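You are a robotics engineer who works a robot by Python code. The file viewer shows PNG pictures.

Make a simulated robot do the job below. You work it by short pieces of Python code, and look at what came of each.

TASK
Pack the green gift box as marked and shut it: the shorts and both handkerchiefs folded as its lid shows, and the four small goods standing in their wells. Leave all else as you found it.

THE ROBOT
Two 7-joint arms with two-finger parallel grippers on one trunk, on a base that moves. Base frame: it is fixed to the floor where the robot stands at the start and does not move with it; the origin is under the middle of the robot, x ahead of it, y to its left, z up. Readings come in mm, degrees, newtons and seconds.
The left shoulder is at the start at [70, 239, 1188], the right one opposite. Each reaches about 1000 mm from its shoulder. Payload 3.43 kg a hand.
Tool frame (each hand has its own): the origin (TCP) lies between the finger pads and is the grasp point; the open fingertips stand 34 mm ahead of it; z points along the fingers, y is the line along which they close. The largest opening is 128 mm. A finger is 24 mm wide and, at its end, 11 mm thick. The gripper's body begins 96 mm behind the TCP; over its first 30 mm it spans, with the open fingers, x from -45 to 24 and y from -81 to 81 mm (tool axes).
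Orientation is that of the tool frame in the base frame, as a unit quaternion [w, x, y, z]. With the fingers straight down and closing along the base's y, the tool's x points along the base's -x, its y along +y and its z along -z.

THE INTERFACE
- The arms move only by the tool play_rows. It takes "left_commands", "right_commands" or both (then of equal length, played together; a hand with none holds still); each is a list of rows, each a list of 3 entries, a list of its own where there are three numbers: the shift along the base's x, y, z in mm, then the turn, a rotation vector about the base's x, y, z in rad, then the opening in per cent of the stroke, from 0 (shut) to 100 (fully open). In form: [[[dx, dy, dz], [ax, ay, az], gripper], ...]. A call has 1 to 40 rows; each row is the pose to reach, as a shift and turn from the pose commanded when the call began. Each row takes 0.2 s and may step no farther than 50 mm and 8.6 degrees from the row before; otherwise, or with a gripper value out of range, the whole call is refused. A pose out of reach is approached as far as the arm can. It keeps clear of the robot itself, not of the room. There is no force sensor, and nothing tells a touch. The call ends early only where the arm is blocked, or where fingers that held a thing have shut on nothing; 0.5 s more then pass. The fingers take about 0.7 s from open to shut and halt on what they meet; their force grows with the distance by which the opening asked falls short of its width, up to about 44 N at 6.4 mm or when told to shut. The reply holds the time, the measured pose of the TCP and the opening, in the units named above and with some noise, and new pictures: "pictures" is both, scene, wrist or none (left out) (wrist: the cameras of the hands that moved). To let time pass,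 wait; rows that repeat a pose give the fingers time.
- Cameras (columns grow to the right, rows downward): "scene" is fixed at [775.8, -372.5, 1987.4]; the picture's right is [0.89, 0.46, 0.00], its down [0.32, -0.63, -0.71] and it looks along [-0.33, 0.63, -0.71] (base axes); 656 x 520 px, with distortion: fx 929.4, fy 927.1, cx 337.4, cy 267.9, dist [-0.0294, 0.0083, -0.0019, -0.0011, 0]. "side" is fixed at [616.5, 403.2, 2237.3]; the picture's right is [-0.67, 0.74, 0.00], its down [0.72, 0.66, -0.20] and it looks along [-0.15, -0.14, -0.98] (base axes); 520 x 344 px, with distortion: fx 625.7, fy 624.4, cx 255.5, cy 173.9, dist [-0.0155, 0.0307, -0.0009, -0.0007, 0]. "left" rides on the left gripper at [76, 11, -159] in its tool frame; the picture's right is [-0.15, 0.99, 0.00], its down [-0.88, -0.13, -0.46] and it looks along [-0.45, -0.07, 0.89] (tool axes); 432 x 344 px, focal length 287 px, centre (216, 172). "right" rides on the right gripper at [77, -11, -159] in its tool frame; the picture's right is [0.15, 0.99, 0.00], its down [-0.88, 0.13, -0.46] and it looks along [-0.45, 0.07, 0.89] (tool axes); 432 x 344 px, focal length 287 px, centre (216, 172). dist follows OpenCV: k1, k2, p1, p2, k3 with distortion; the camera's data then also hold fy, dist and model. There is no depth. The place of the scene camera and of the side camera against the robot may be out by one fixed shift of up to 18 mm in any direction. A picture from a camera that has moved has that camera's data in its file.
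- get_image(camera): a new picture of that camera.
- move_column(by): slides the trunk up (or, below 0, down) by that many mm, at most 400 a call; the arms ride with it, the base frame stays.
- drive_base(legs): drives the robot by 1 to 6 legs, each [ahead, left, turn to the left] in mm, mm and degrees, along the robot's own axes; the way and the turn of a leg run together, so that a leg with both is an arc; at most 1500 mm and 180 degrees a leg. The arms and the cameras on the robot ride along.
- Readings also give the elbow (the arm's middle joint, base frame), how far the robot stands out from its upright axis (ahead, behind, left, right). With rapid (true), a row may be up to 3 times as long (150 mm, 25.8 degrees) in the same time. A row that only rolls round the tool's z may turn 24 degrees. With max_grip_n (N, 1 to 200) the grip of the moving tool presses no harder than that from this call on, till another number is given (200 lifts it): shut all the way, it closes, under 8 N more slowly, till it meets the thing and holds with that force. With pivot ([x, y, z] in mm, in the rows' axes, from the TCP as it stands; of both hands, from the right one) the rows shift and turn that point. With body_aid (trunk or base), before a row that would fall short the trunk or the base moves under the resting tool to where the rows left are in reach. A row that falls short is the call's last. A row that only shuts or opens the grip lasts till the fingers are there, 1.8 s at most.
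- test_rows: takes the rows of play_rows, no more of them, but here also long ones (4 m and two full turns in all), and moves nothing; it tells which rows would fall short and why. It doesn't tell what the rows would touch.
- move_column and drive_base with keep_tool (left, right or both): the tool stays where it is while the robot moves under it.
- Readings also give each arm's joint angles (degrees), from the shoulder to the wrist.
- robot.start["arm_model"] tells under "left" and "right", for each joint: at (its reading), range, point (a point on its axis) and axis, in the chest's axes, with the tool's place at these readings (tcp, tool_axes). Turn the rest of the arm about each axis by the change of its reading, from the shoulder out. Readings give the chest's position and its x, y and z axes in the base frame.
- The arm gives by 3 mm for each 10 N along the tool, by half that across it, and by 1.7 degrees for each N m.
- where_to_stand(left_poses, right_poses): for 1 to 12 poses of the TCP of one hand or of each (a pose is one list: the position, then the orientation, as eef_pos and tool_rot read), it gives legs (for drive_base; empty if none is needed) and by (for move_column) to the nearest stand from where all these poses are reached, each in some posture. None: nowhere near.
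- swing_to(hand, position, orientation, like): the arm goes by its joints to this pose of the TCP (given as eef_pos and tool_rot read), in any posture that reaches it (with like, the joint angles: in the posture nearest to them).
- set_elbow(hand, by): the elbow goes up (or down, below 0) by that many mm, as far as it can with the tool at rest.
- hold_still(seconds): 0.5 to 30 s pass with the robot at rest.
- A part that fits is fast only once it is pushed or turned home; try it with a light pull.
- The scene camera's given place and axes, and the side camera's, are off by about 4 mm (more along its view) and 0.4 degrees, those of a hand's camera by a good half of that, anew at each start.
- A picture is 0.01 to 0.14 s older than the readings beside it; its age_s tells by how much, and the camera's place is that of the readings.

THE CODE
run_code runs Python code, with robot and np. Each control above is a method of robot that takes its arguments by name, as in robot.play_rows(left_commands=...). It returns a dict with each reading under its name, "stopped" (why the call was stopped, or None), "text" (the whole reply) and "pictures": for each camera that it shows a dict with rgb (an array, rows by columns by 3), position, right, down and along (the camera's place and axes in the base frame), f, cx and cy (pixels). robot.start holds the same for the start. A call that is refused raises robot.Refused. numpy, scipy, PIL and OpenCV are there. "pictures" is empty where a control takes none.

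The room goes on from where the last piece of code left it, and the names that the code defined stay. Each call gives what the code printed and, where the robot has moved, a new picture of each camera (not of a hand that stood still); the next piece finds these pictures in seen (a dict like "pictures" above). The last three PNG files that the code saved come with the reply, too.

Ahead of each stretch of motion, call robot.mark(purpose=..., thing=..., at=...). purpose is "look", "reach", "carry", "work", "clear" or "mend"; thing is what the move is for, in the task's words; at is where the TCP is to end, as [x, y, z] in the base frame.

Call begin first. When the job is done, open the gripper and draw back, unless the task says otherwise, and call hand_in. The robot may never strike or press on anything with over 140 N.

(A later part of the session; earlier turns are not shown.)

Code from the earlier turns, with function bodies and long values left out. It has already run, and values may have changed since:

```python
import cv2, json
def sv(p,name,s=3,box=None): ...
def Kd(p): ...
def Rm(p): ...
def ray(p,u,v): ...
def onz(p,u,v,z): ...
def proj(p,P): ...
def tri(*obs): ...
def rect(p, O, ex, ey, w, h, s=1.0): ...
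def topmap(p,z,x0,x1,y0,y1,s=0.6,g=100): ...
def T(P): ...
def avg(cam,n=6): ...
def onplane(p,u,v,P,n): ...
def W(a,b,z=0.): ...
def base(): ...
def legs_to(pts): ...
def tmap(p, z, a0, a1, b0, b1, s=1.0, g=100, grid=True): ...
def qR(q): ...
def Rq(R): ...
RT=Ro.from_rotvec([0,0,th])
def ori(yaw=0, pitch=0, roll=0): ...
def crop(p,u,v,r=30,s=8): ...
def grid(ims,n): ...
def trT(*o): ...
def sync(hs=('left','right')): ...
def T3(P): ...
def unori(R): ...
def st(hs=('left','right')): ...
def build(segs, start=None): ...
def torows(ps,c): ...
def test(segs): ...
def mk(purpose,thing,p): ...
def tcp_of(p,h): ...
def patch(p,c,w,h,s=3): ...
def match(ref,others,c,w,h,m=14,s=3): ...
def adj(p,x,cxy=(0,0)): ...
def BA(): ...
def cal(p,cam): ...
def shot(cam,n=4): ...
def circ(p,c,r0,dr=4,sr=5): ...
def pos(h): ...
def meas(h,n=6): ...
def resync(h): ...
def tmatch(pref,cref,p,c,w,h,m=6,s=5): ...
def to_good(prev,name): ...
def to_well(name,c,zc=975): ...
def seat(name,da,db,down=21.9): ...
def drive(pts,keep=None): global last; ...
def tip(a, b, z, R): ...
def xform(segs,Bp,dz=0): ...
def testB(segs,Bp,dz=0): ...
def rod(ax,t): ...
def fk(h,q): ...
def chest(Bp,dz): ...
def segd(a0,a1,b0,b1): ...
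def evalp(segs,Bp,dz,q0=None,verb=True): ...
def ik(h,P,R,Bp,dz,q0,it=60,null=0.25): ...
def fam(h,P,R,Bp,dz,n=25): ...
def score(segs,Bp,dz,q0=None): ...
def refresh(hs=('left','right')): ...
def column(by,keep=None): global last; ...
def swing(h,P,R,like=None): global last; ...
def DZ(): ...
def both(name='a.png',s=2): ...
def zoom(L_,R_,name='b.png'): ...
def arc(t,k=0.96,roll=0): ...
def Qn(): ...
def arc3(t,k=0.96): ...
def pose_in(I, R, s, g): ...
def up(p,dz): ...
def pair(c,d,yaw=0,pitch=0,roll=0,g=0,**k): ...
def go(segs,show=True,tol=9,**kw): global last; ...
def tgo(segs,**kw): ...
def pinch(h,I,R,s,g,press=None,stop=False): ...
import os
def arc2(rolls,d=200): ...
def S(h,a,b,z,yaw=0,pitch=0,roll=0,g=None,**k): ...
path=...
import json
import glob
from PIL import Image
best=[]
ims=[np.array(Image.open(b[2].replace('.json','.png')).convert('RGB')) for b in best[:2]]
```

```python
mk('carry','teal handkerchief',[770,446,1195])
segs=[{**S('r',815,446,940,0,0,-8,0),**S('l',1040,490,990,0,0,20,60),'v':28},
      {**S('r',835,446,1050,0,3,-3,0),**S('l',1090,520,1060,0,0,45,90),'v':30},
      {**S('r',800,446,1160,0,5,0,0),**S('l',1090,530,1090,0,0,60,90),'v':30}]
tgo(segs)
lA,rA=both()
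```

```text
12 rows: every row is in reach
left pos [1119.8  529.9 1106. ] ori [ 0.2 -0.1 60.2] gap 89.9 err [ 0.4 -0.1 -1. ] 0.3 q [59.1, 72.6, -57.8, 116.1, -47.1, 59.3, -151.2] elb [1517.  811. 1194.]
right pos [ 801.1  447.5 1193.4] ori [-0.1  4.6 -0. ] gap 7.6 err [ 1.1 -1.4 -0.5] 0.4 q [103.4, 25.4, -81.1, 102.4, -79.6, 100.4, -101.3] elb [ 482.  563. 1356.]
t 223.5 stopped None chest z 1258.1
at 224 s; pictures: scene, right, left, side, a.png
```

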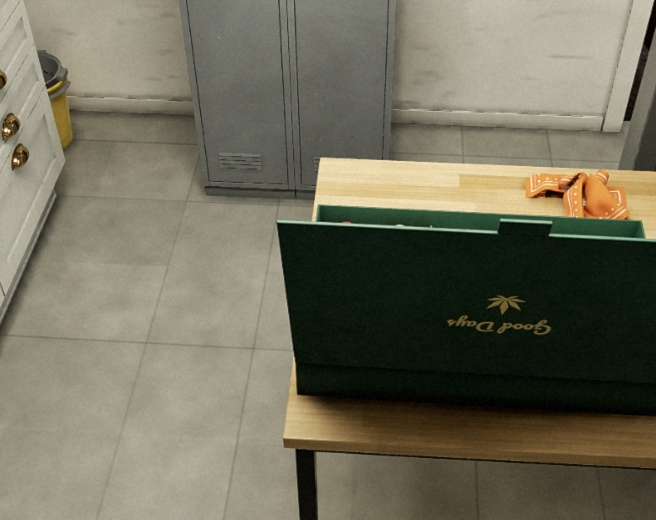

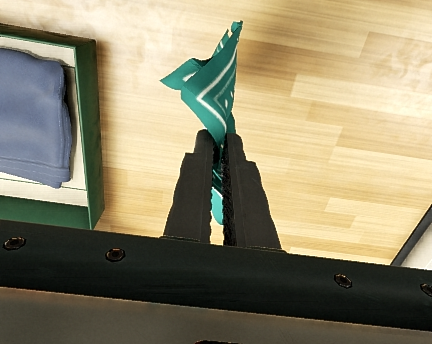

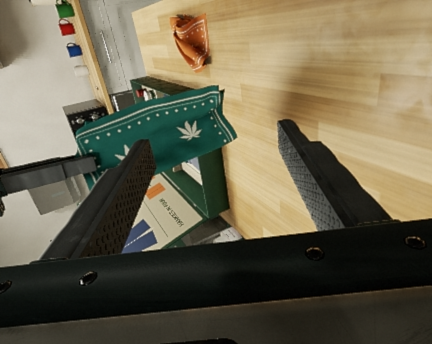

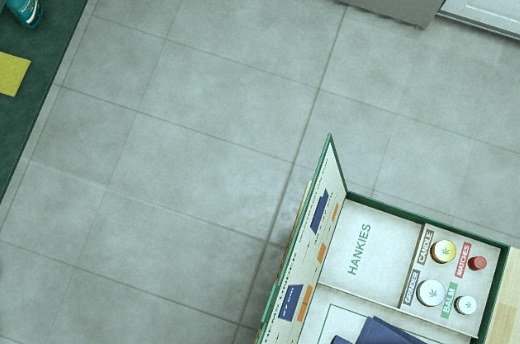

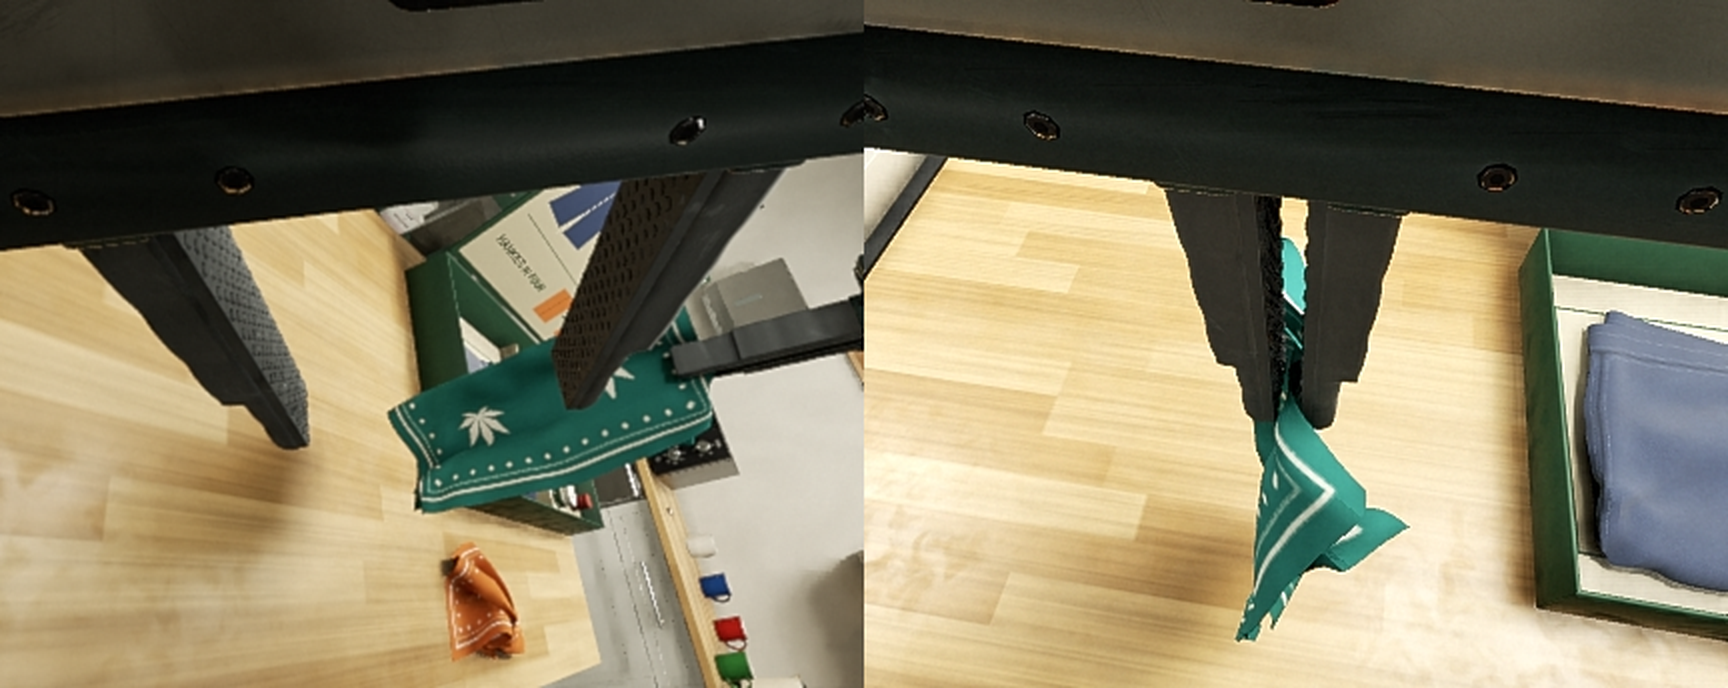

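```python
lA,rA=both()
sv(lA['rgb'][70:190,60:260][::-1,::-1],'a.png',5); sv(rA['rgb'][0:170,140:270][::-1,::-1],'b.png',5)
def ona(p,u,v,a):
    C=T3(p['position']); d=np.array(p['along'])+(u-p['cx'])/p['f']*np.array(p['right'])+(v-p['cy'])/p['f']*np.array(p['down'])
    d=RT.inv().apply(d); return C+d*(a-C[0])/d[0]
print(trT((lA,222,88),(rA,241,22)))
for uv in [(222,88),(237,139),(80,125)]: print(ona(lA,*uv,805).round())
```

```text
([820.6, 509.1, 924.1], [2.7, 2.7])
[805. 503. 915.]
[805. 398. 897.]
[ 805.  504. 1160.]
at 225 s; pictures: a.png, b.png
```

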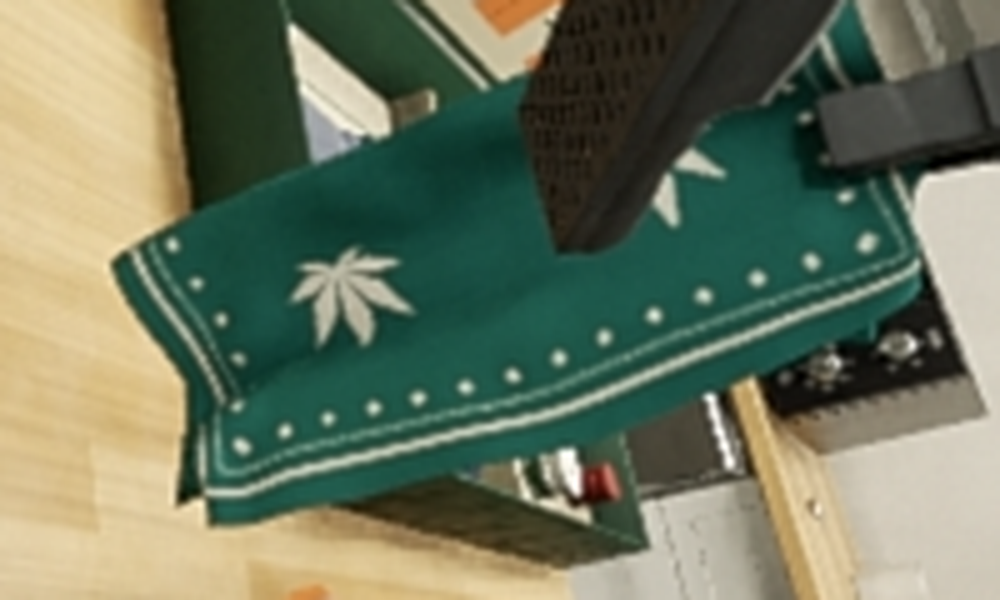

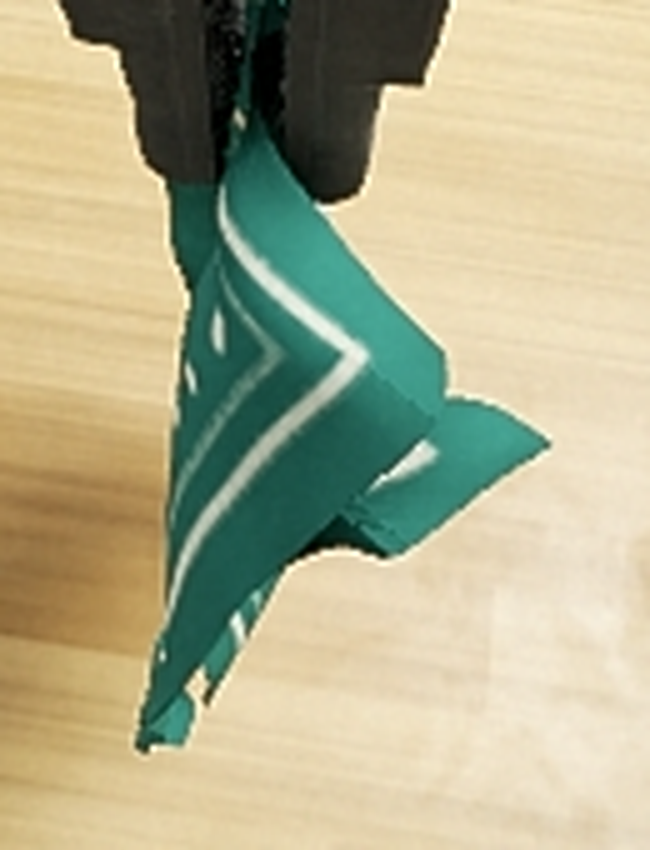

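```python
mk('carry','teal handkerchief',[344,344,1230])
go([S('r',790,446,1195,0,5,0,0,v=20)])
drive([(420,925,-90)])
st()
lA,rA=both()
d=shot('side',1)
sv(tmap(d,824,-20,300,40,460,2.0,50),'b.png',1)
```

```text
right pos [ 790.5  448.2 1228.2] ori [-0.1  4.6 -0. ] gap 7.6 err [ 0.5 -0.7 -0.7] 0.4 q [109.1, 26.4, -83.9, 100.6, -75.0, 99.6, -103.7] elb [ 476.  576. 1392.]
t 226.6 stopped None chest z 1257.8
base [422.6 924.2 -90.1] None
left pos [ 665.1  432.9 1106. ] ori [ 0.  -0.1 60.2] gap 89.9 err [ 0.2  0.4 -0.1] 0.1 q [59.1, 72.6, -57.8, 116.2, -47.1, 59.3, -151.1] elb [1062.  712. 1194.]
right pos [ 336.   352.2 1228.7] ori [-0.2  5.1  0.4] gap 7.6 err [ 0.7 -0.   0. ] 0.1 q [109.3, 26.3, -84.0, 100.9, -75.3, 99.7, -103.4] elb [  21.  481. 1393.]
t 230.2 stopped None chest z 1257.8
at 232 s; pictures: scene, right, left, side, a.png, b.png
```

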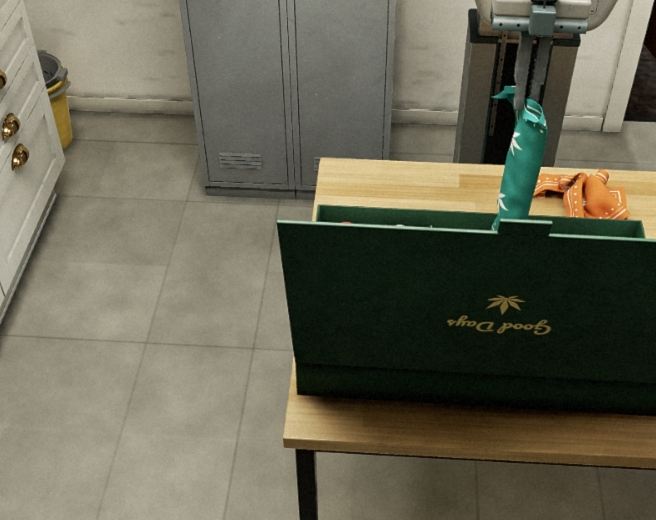

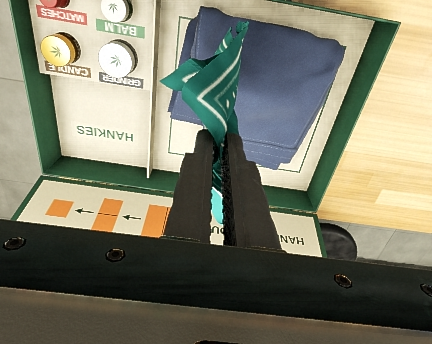

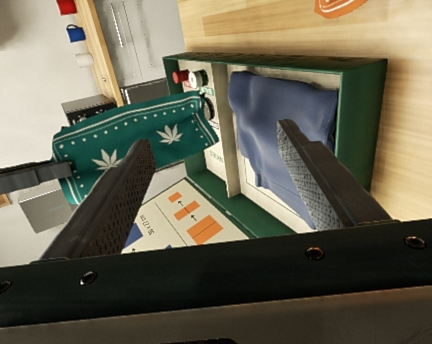

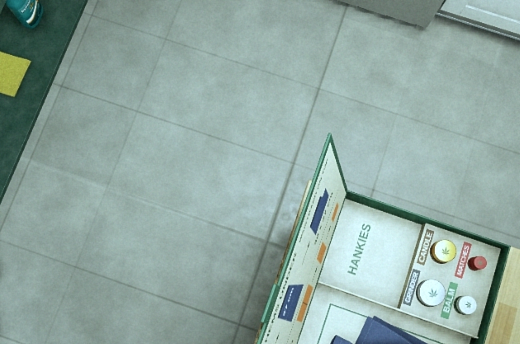

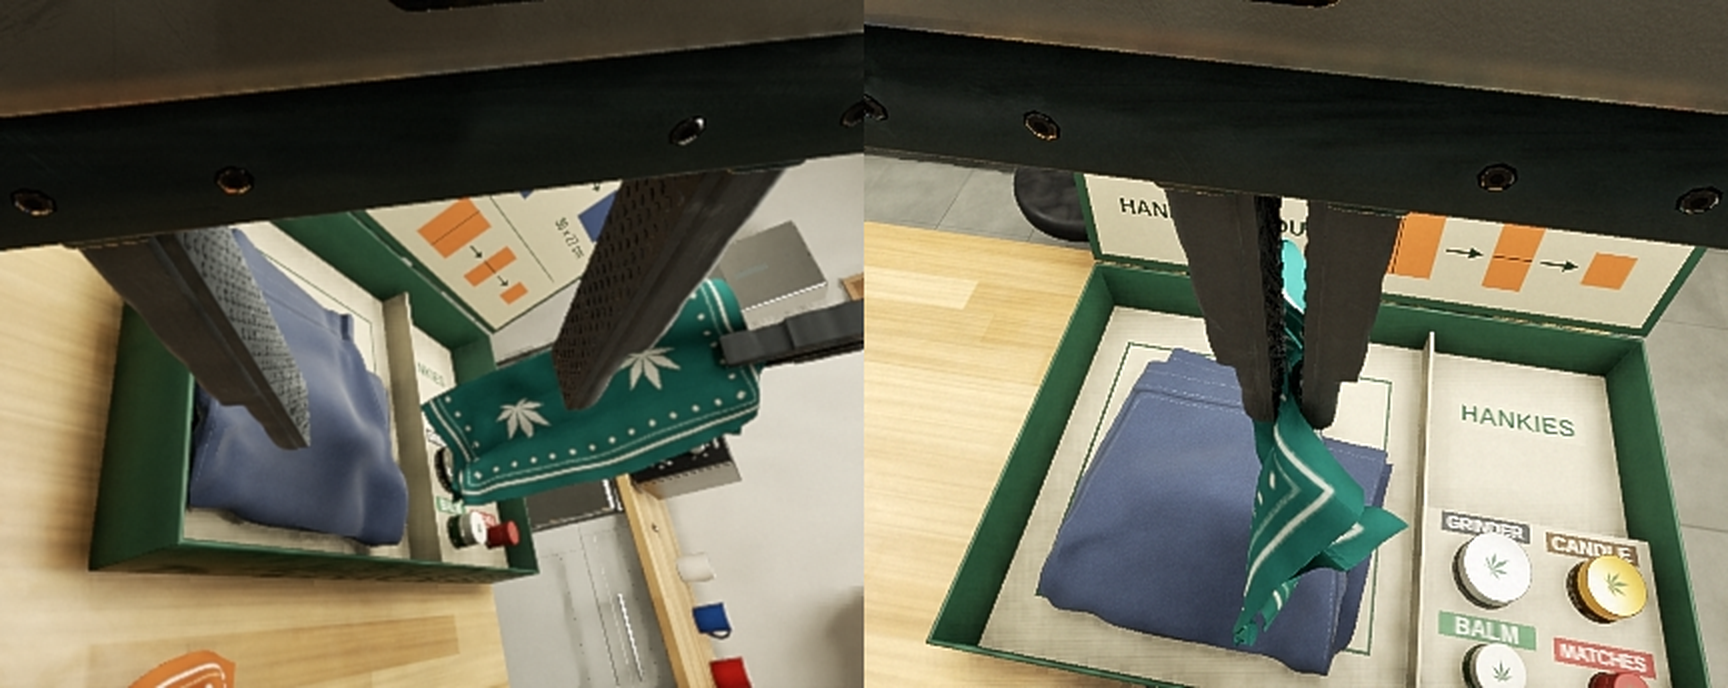

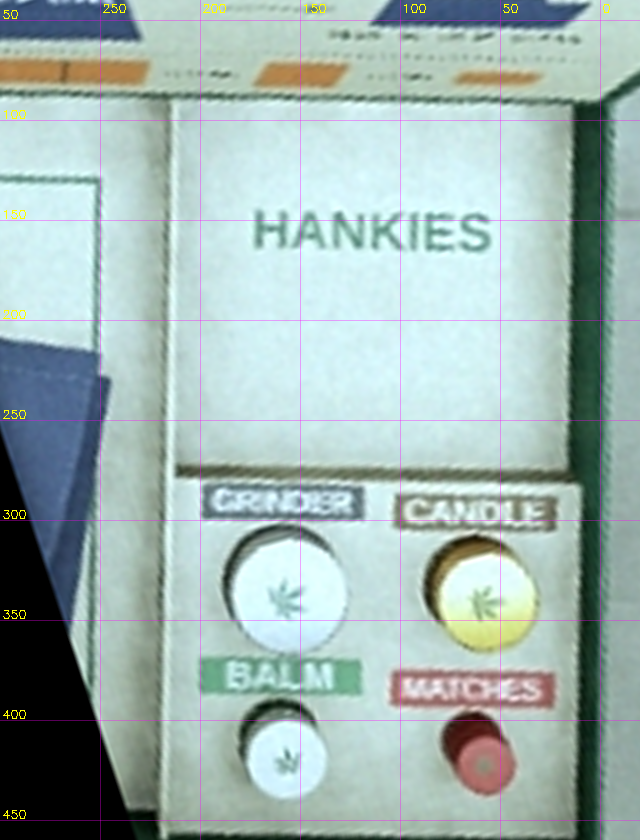

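```python
mk('carry','teal handkerchief',[32,178,1125])
segs=[S('r',200,240,1195,0,5,0,0,v=32),S('r',90,182,1180,0,4,0,0,v=28),S('r',55,178,1130,0,3,0,0,v=18),S('r',32,178,1090,0,3,0,0,v=14)]
tgo(segs)
lA,rA=both()
d=shot('side',1)
sv(np.hstack([tmap(p,824,-20,300,40,330,2.0,50) for p in (d,lA,rA)]),'b.png',1)
```

```text
19 rows: every row is in reach
right pos [  32.6  178.5 1124.2] ori [0.2 3.2 0.1] gap 7.6 err [ 0.6 -1.2  0.2] 0.3 q [98.1, 40.8, -88.3, 64.6, -88.9, 95.9, -156.4] elb [ -73.  514. 1309.]
t 236.9 stopped None chest z 1258.5
at 237 s; pictures: scene, right, side, a.png, b.png
```

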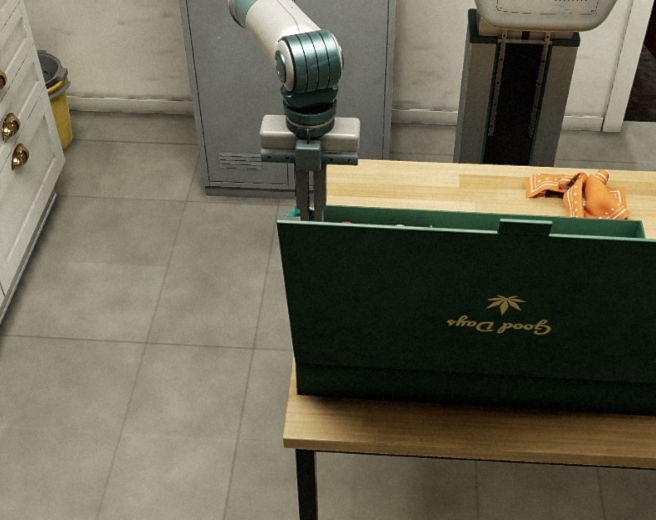

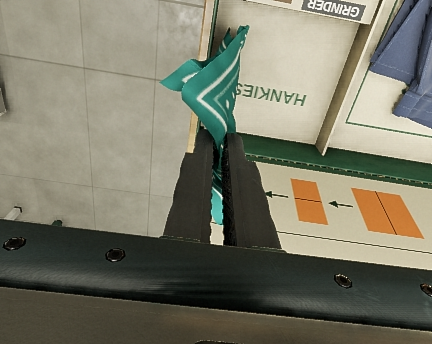

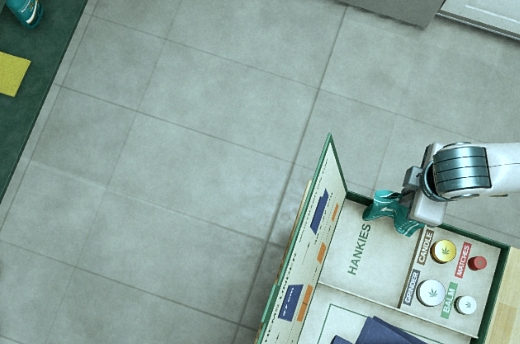

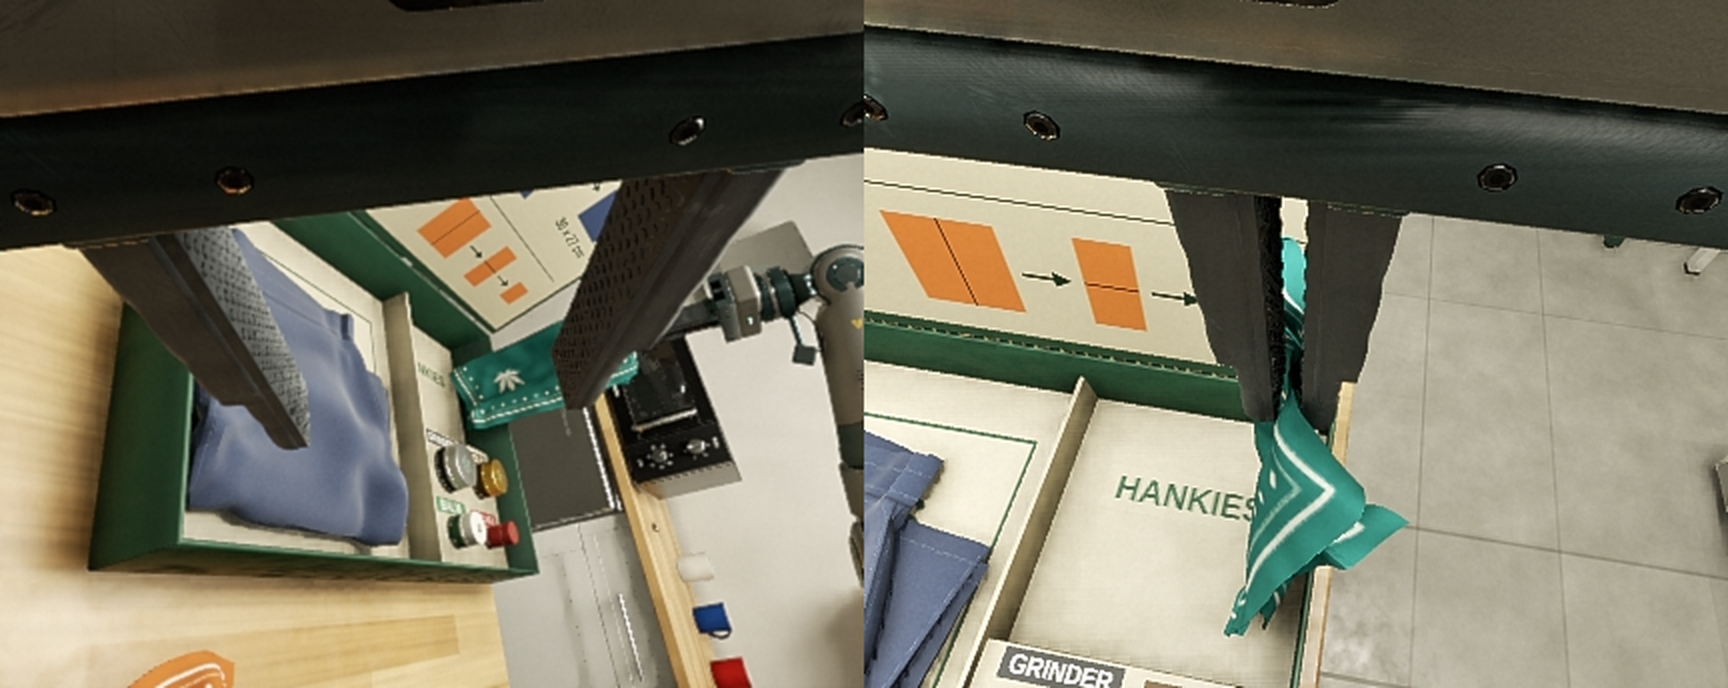

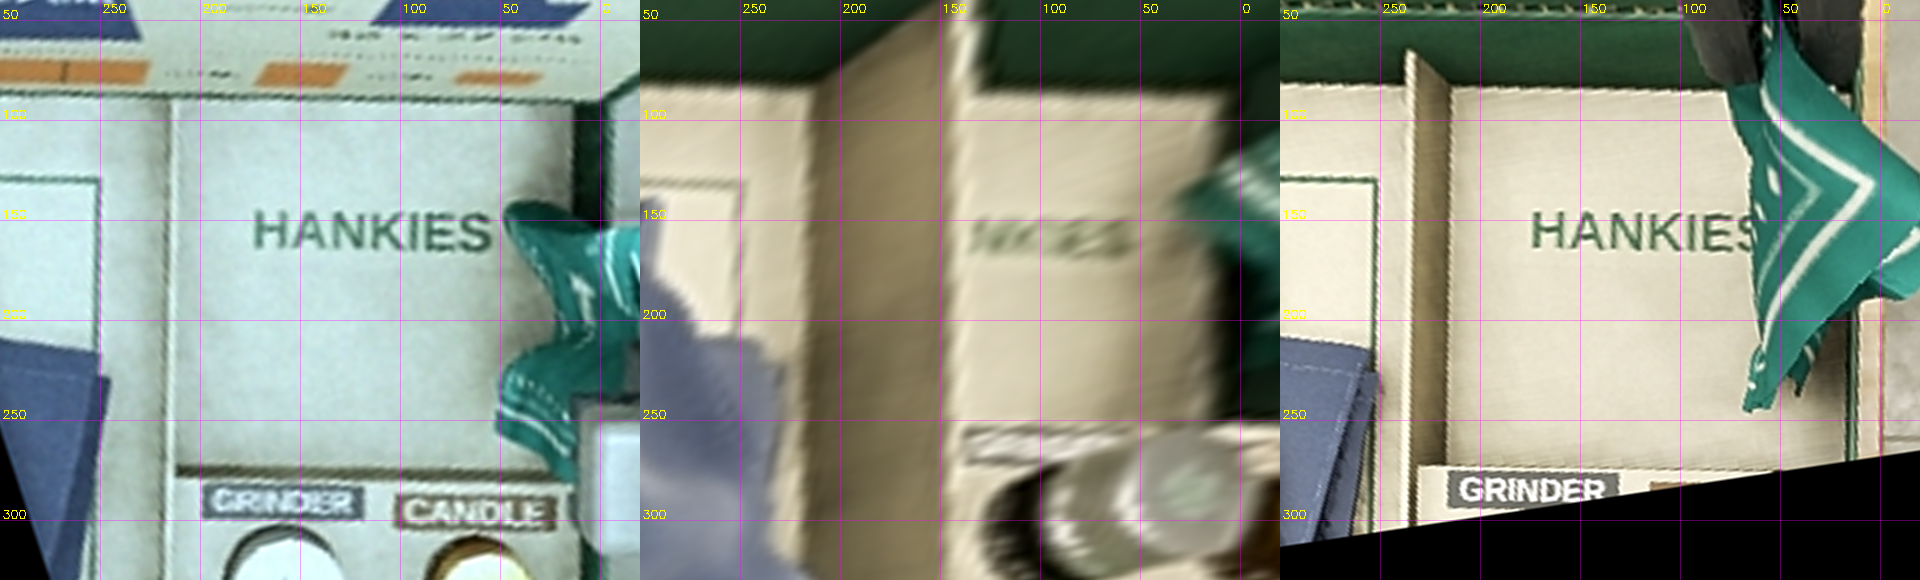

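```python
mk('work','teal handkerchief',[150,172,1020])
segs=[S('r',48,175,1074,0,2,2,0,v=14),S('r',90,173,1046,0,1,6,0,v=16),S('r',140,172,1000,0,0,10,0,v=17)]
tgo(segs)
def look3(name='b.png',z=826):
    global lA,rA,d
    lA,rA=both(); d=shot('side',1)
    sv(np.hstack([tmap(p,z,-20,300,40,330,2.0,50) for p in (d,lA,rA)]),name,1)
look3()
```

```text
11 rows: every row is in reach
right pos [ 146.6  171.  1033.6] ori [ 0.1  0.2 10.2] gap 7.6 err [ 0.7 -1.   0.1] 0.3 q [92.5, 28.4, -93.5, 66.2, -95.3, 94.6, -142.8] elb [   7.  463. 1274.]
t 240.2 stopped None chest z 1258.5
at 240 s; pictures: scene, right, side, a.png, b.png
```

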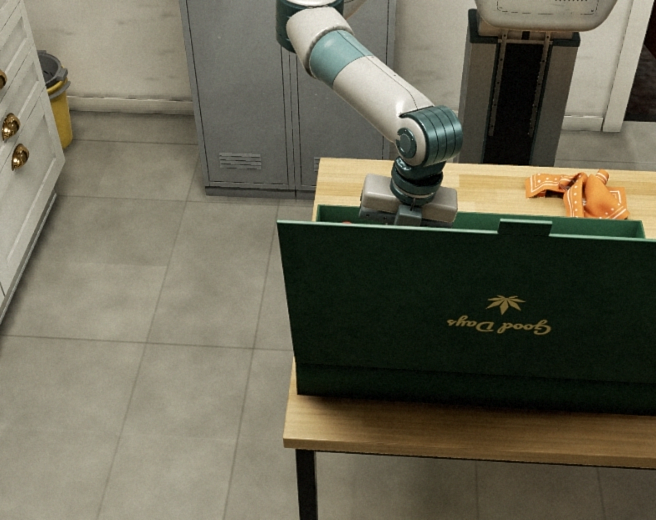

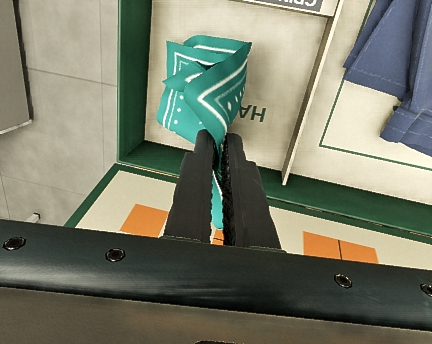

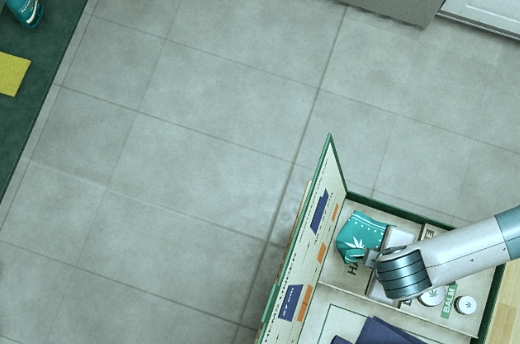

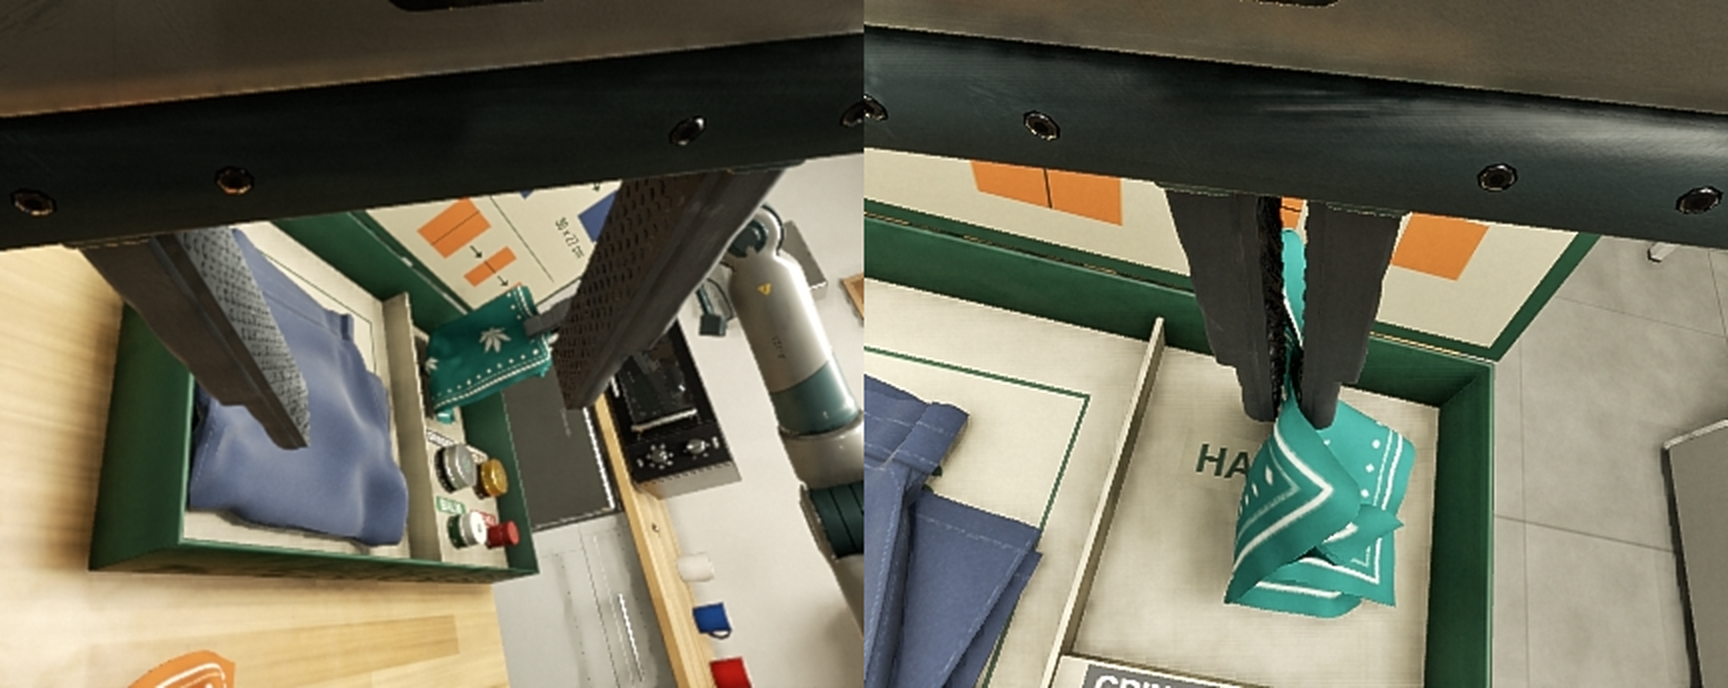

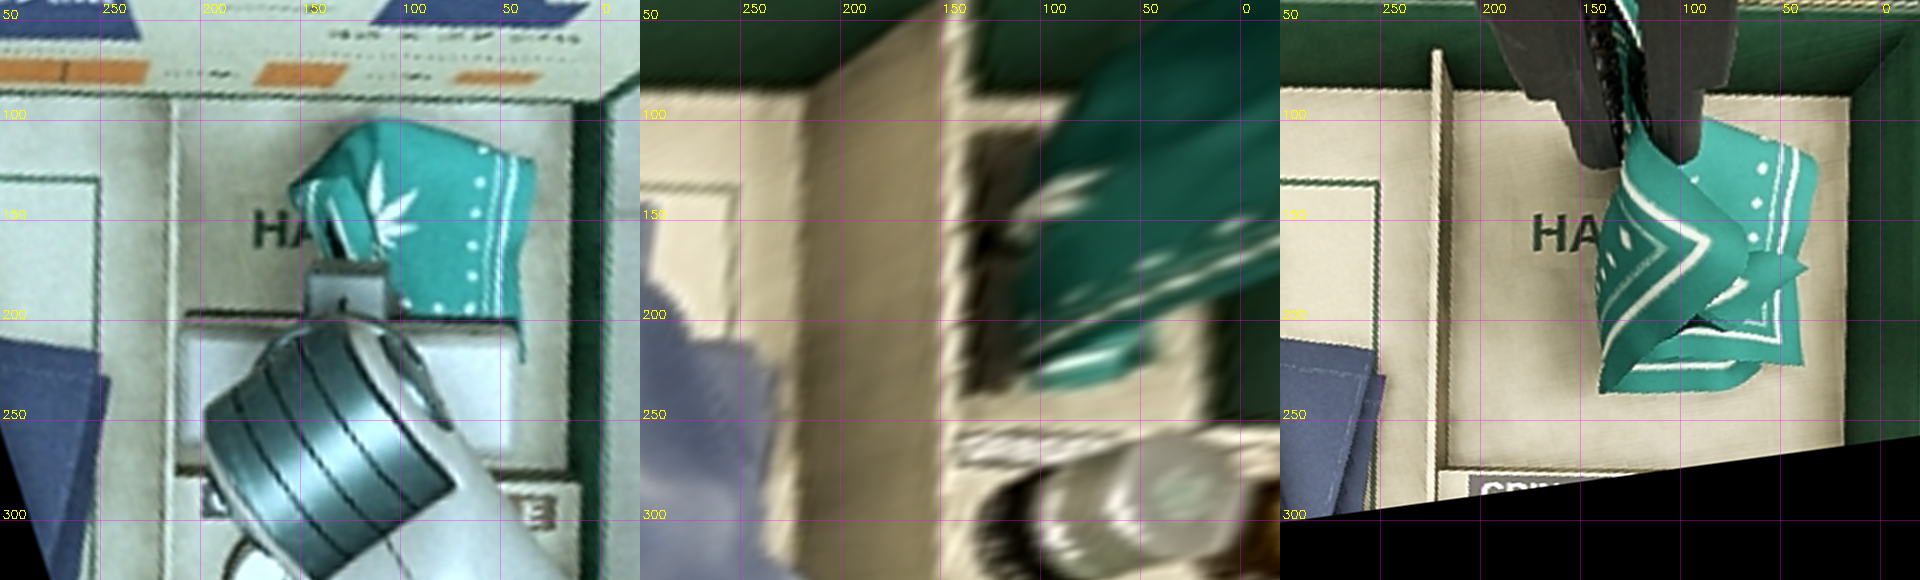

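```python
sv(rA['rgb'][20:160,145:270][::-1,::-1],'a.png',7)
sv(tmap(rA,826,10,180,90,260,6.0,50),'b.png',1)
sv(lA['rgb'][120:200,150:240][::-1,::-1],'c.png',9)
```

```text
at 240 s; pictures: a.png, b.png, c.png
```

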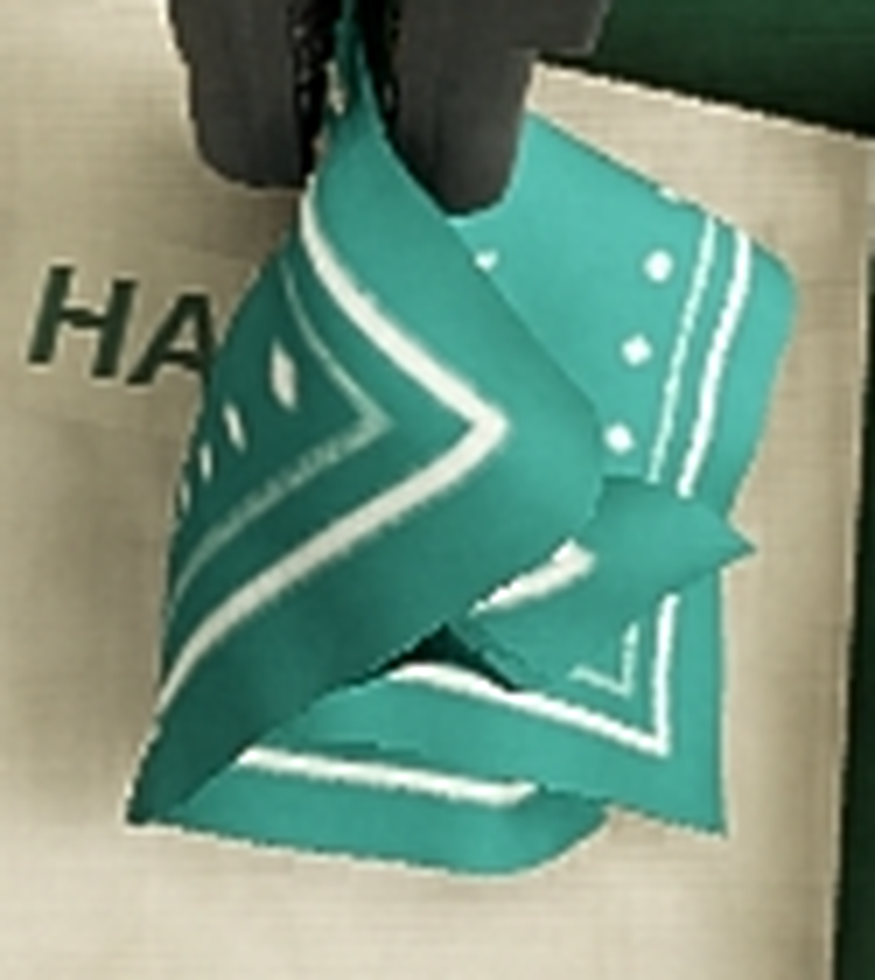

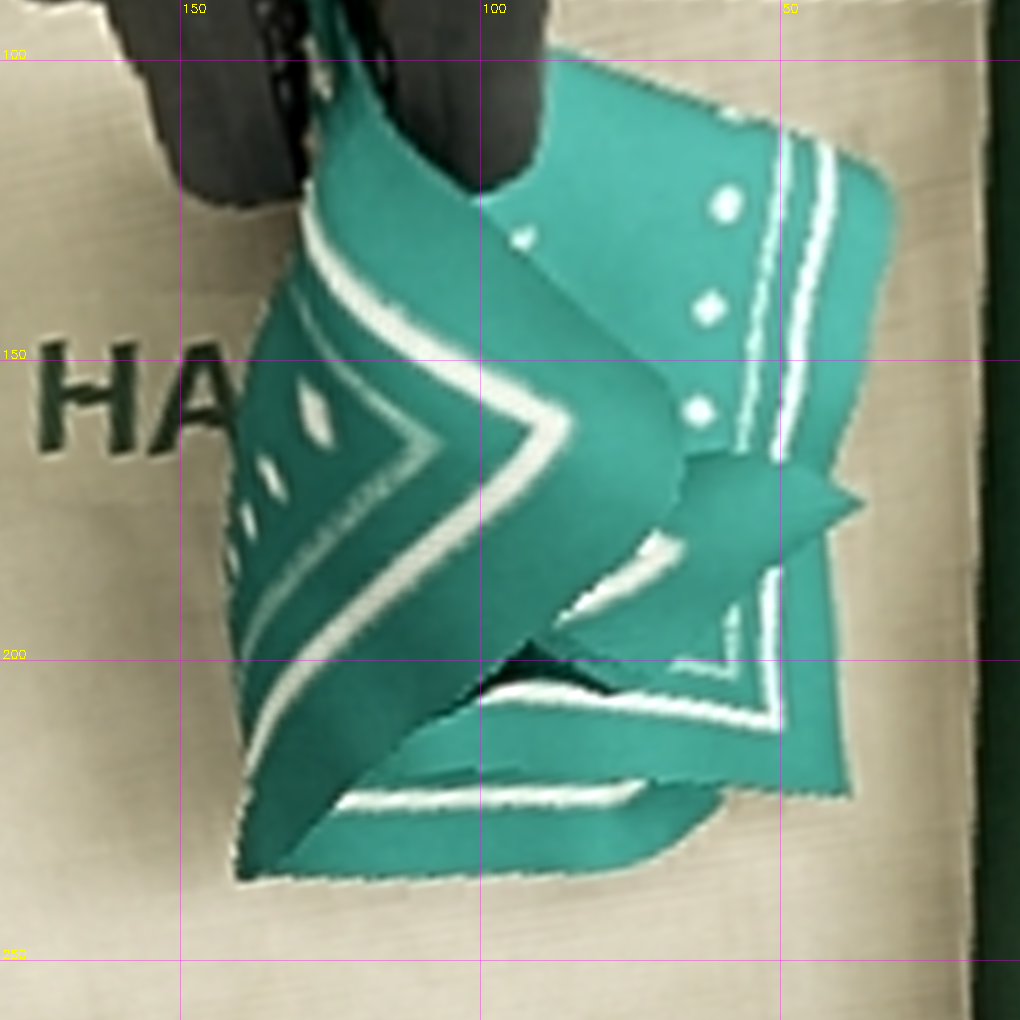

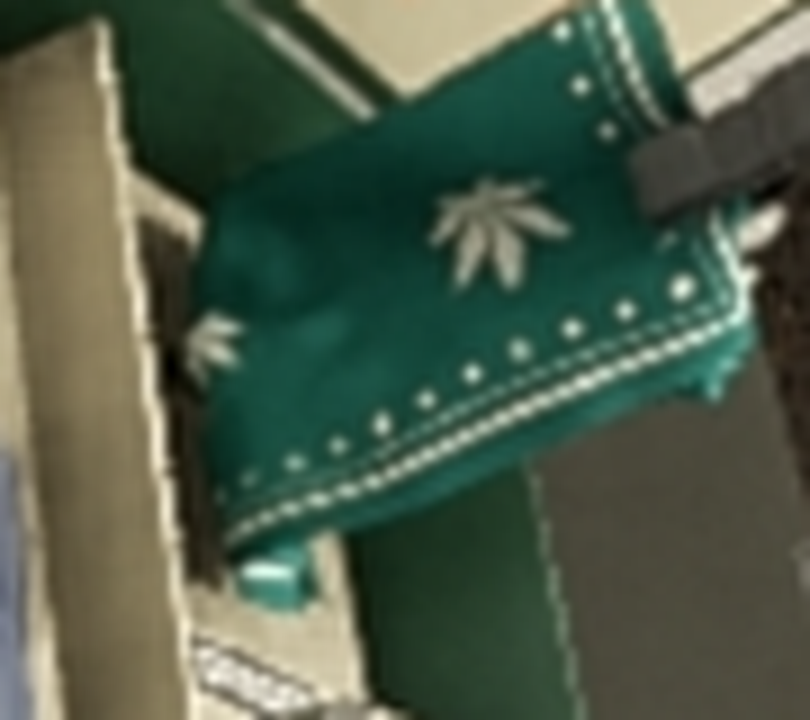

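```python
mk('work','teal handkerchief',[150,177,960])
segs=[S('r',180,175,968,0,0,12,0,v=17),S('r',208,177,946,0,0,12,0,v=13),S('r',188,177,934,0,0,4,0,v=12),S('r',152,177,924,0,0,-6,0,v=13)]
tgo(segs)
look3()
```

```text
14 rows: every row is in reach
right pos [148.7 176.1 958.1] ori [ 0.2  0.1 -5.9] gap 7.8 err [ 0.3 -0.9  0.3] 0.2 q [83.4, 33.6, -87.5, 65.8, -89.6, 83.3, -148.5] elb [ -28.  483. 1218.]
t 243.8 stopped None chest z 1258.5
at 244 s; pictures: scene, right, side, a.png, b.png
```

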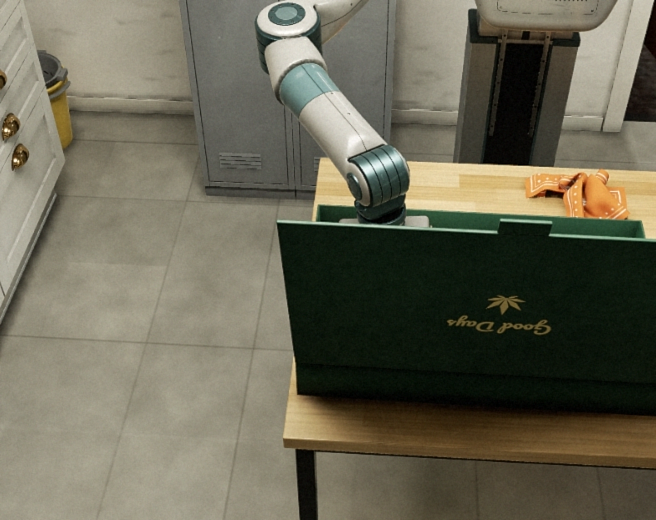

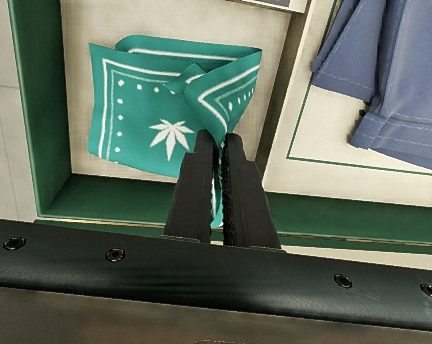

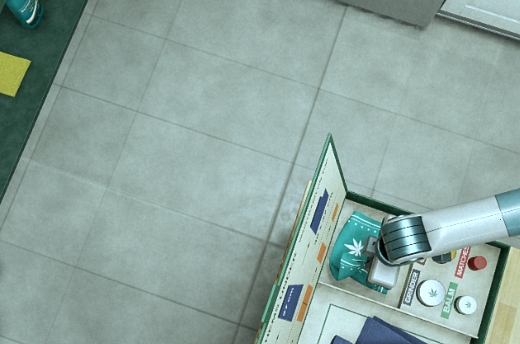

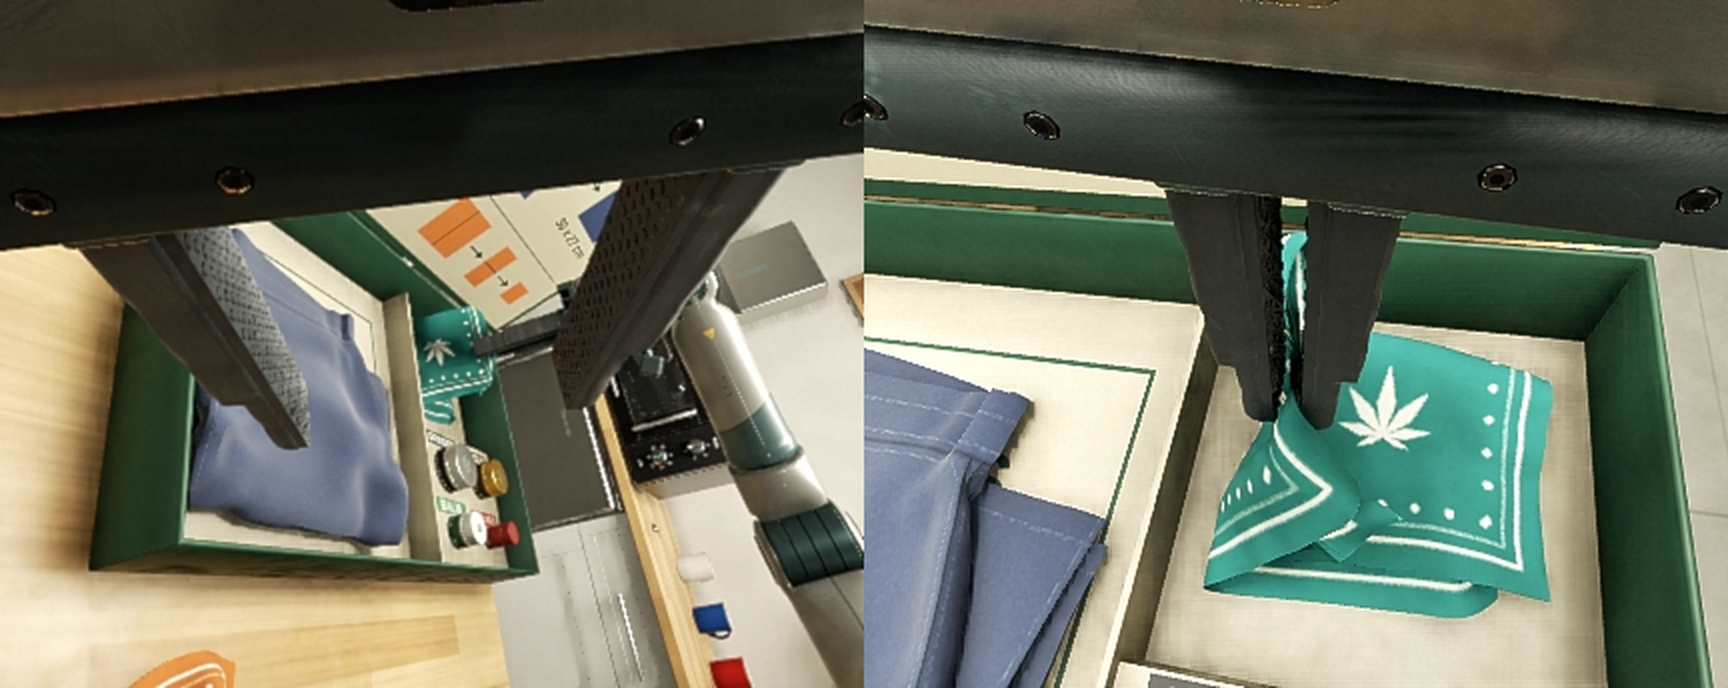

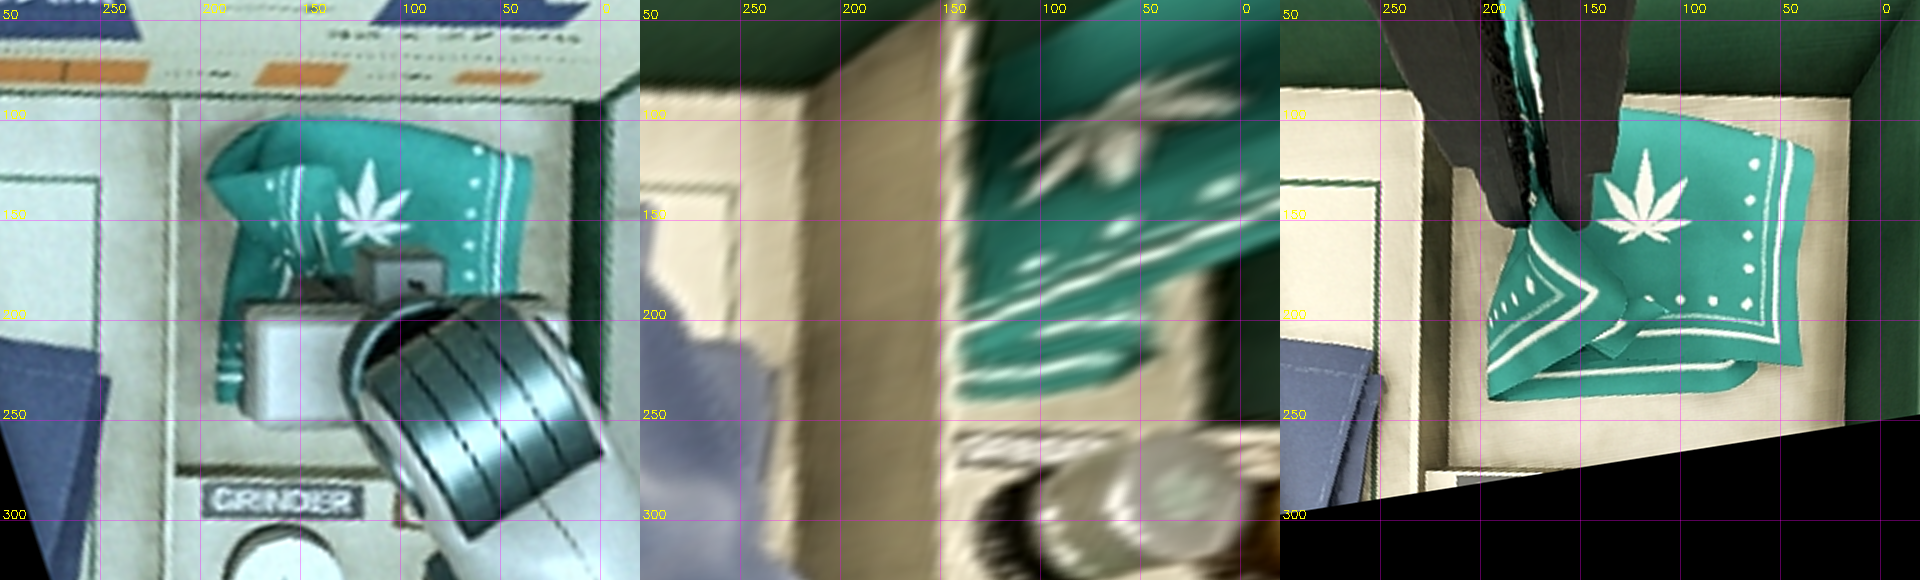

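```python
ims=[shot('right',1)['rgb'].astype(float) for i in range(5)]
m=np.mean(ims,0).astype(np.uint8)
c=m[20:100,75:190][::-1,::-1]
c=cv2.resize(c,None,fx=10,fy=10,interpolation=cv2.INTER_CUBIC)
Image.fromarray(c).save('a.png')
ims=[shot('left',1)['rgb'].astype(float) for i in range(6)]
m=np.mean(ims,0).astype(np.uint8)
c=m[120:165,185:230][::-1,::-1]
c=cv2.resize(c,None,fx=16,fy=16,interpolation=cv2.INTER_CUBIC)
Image.fromarray(c).save('b.png')
```

```text
at 244 s; pictures: a.png, b.png
```

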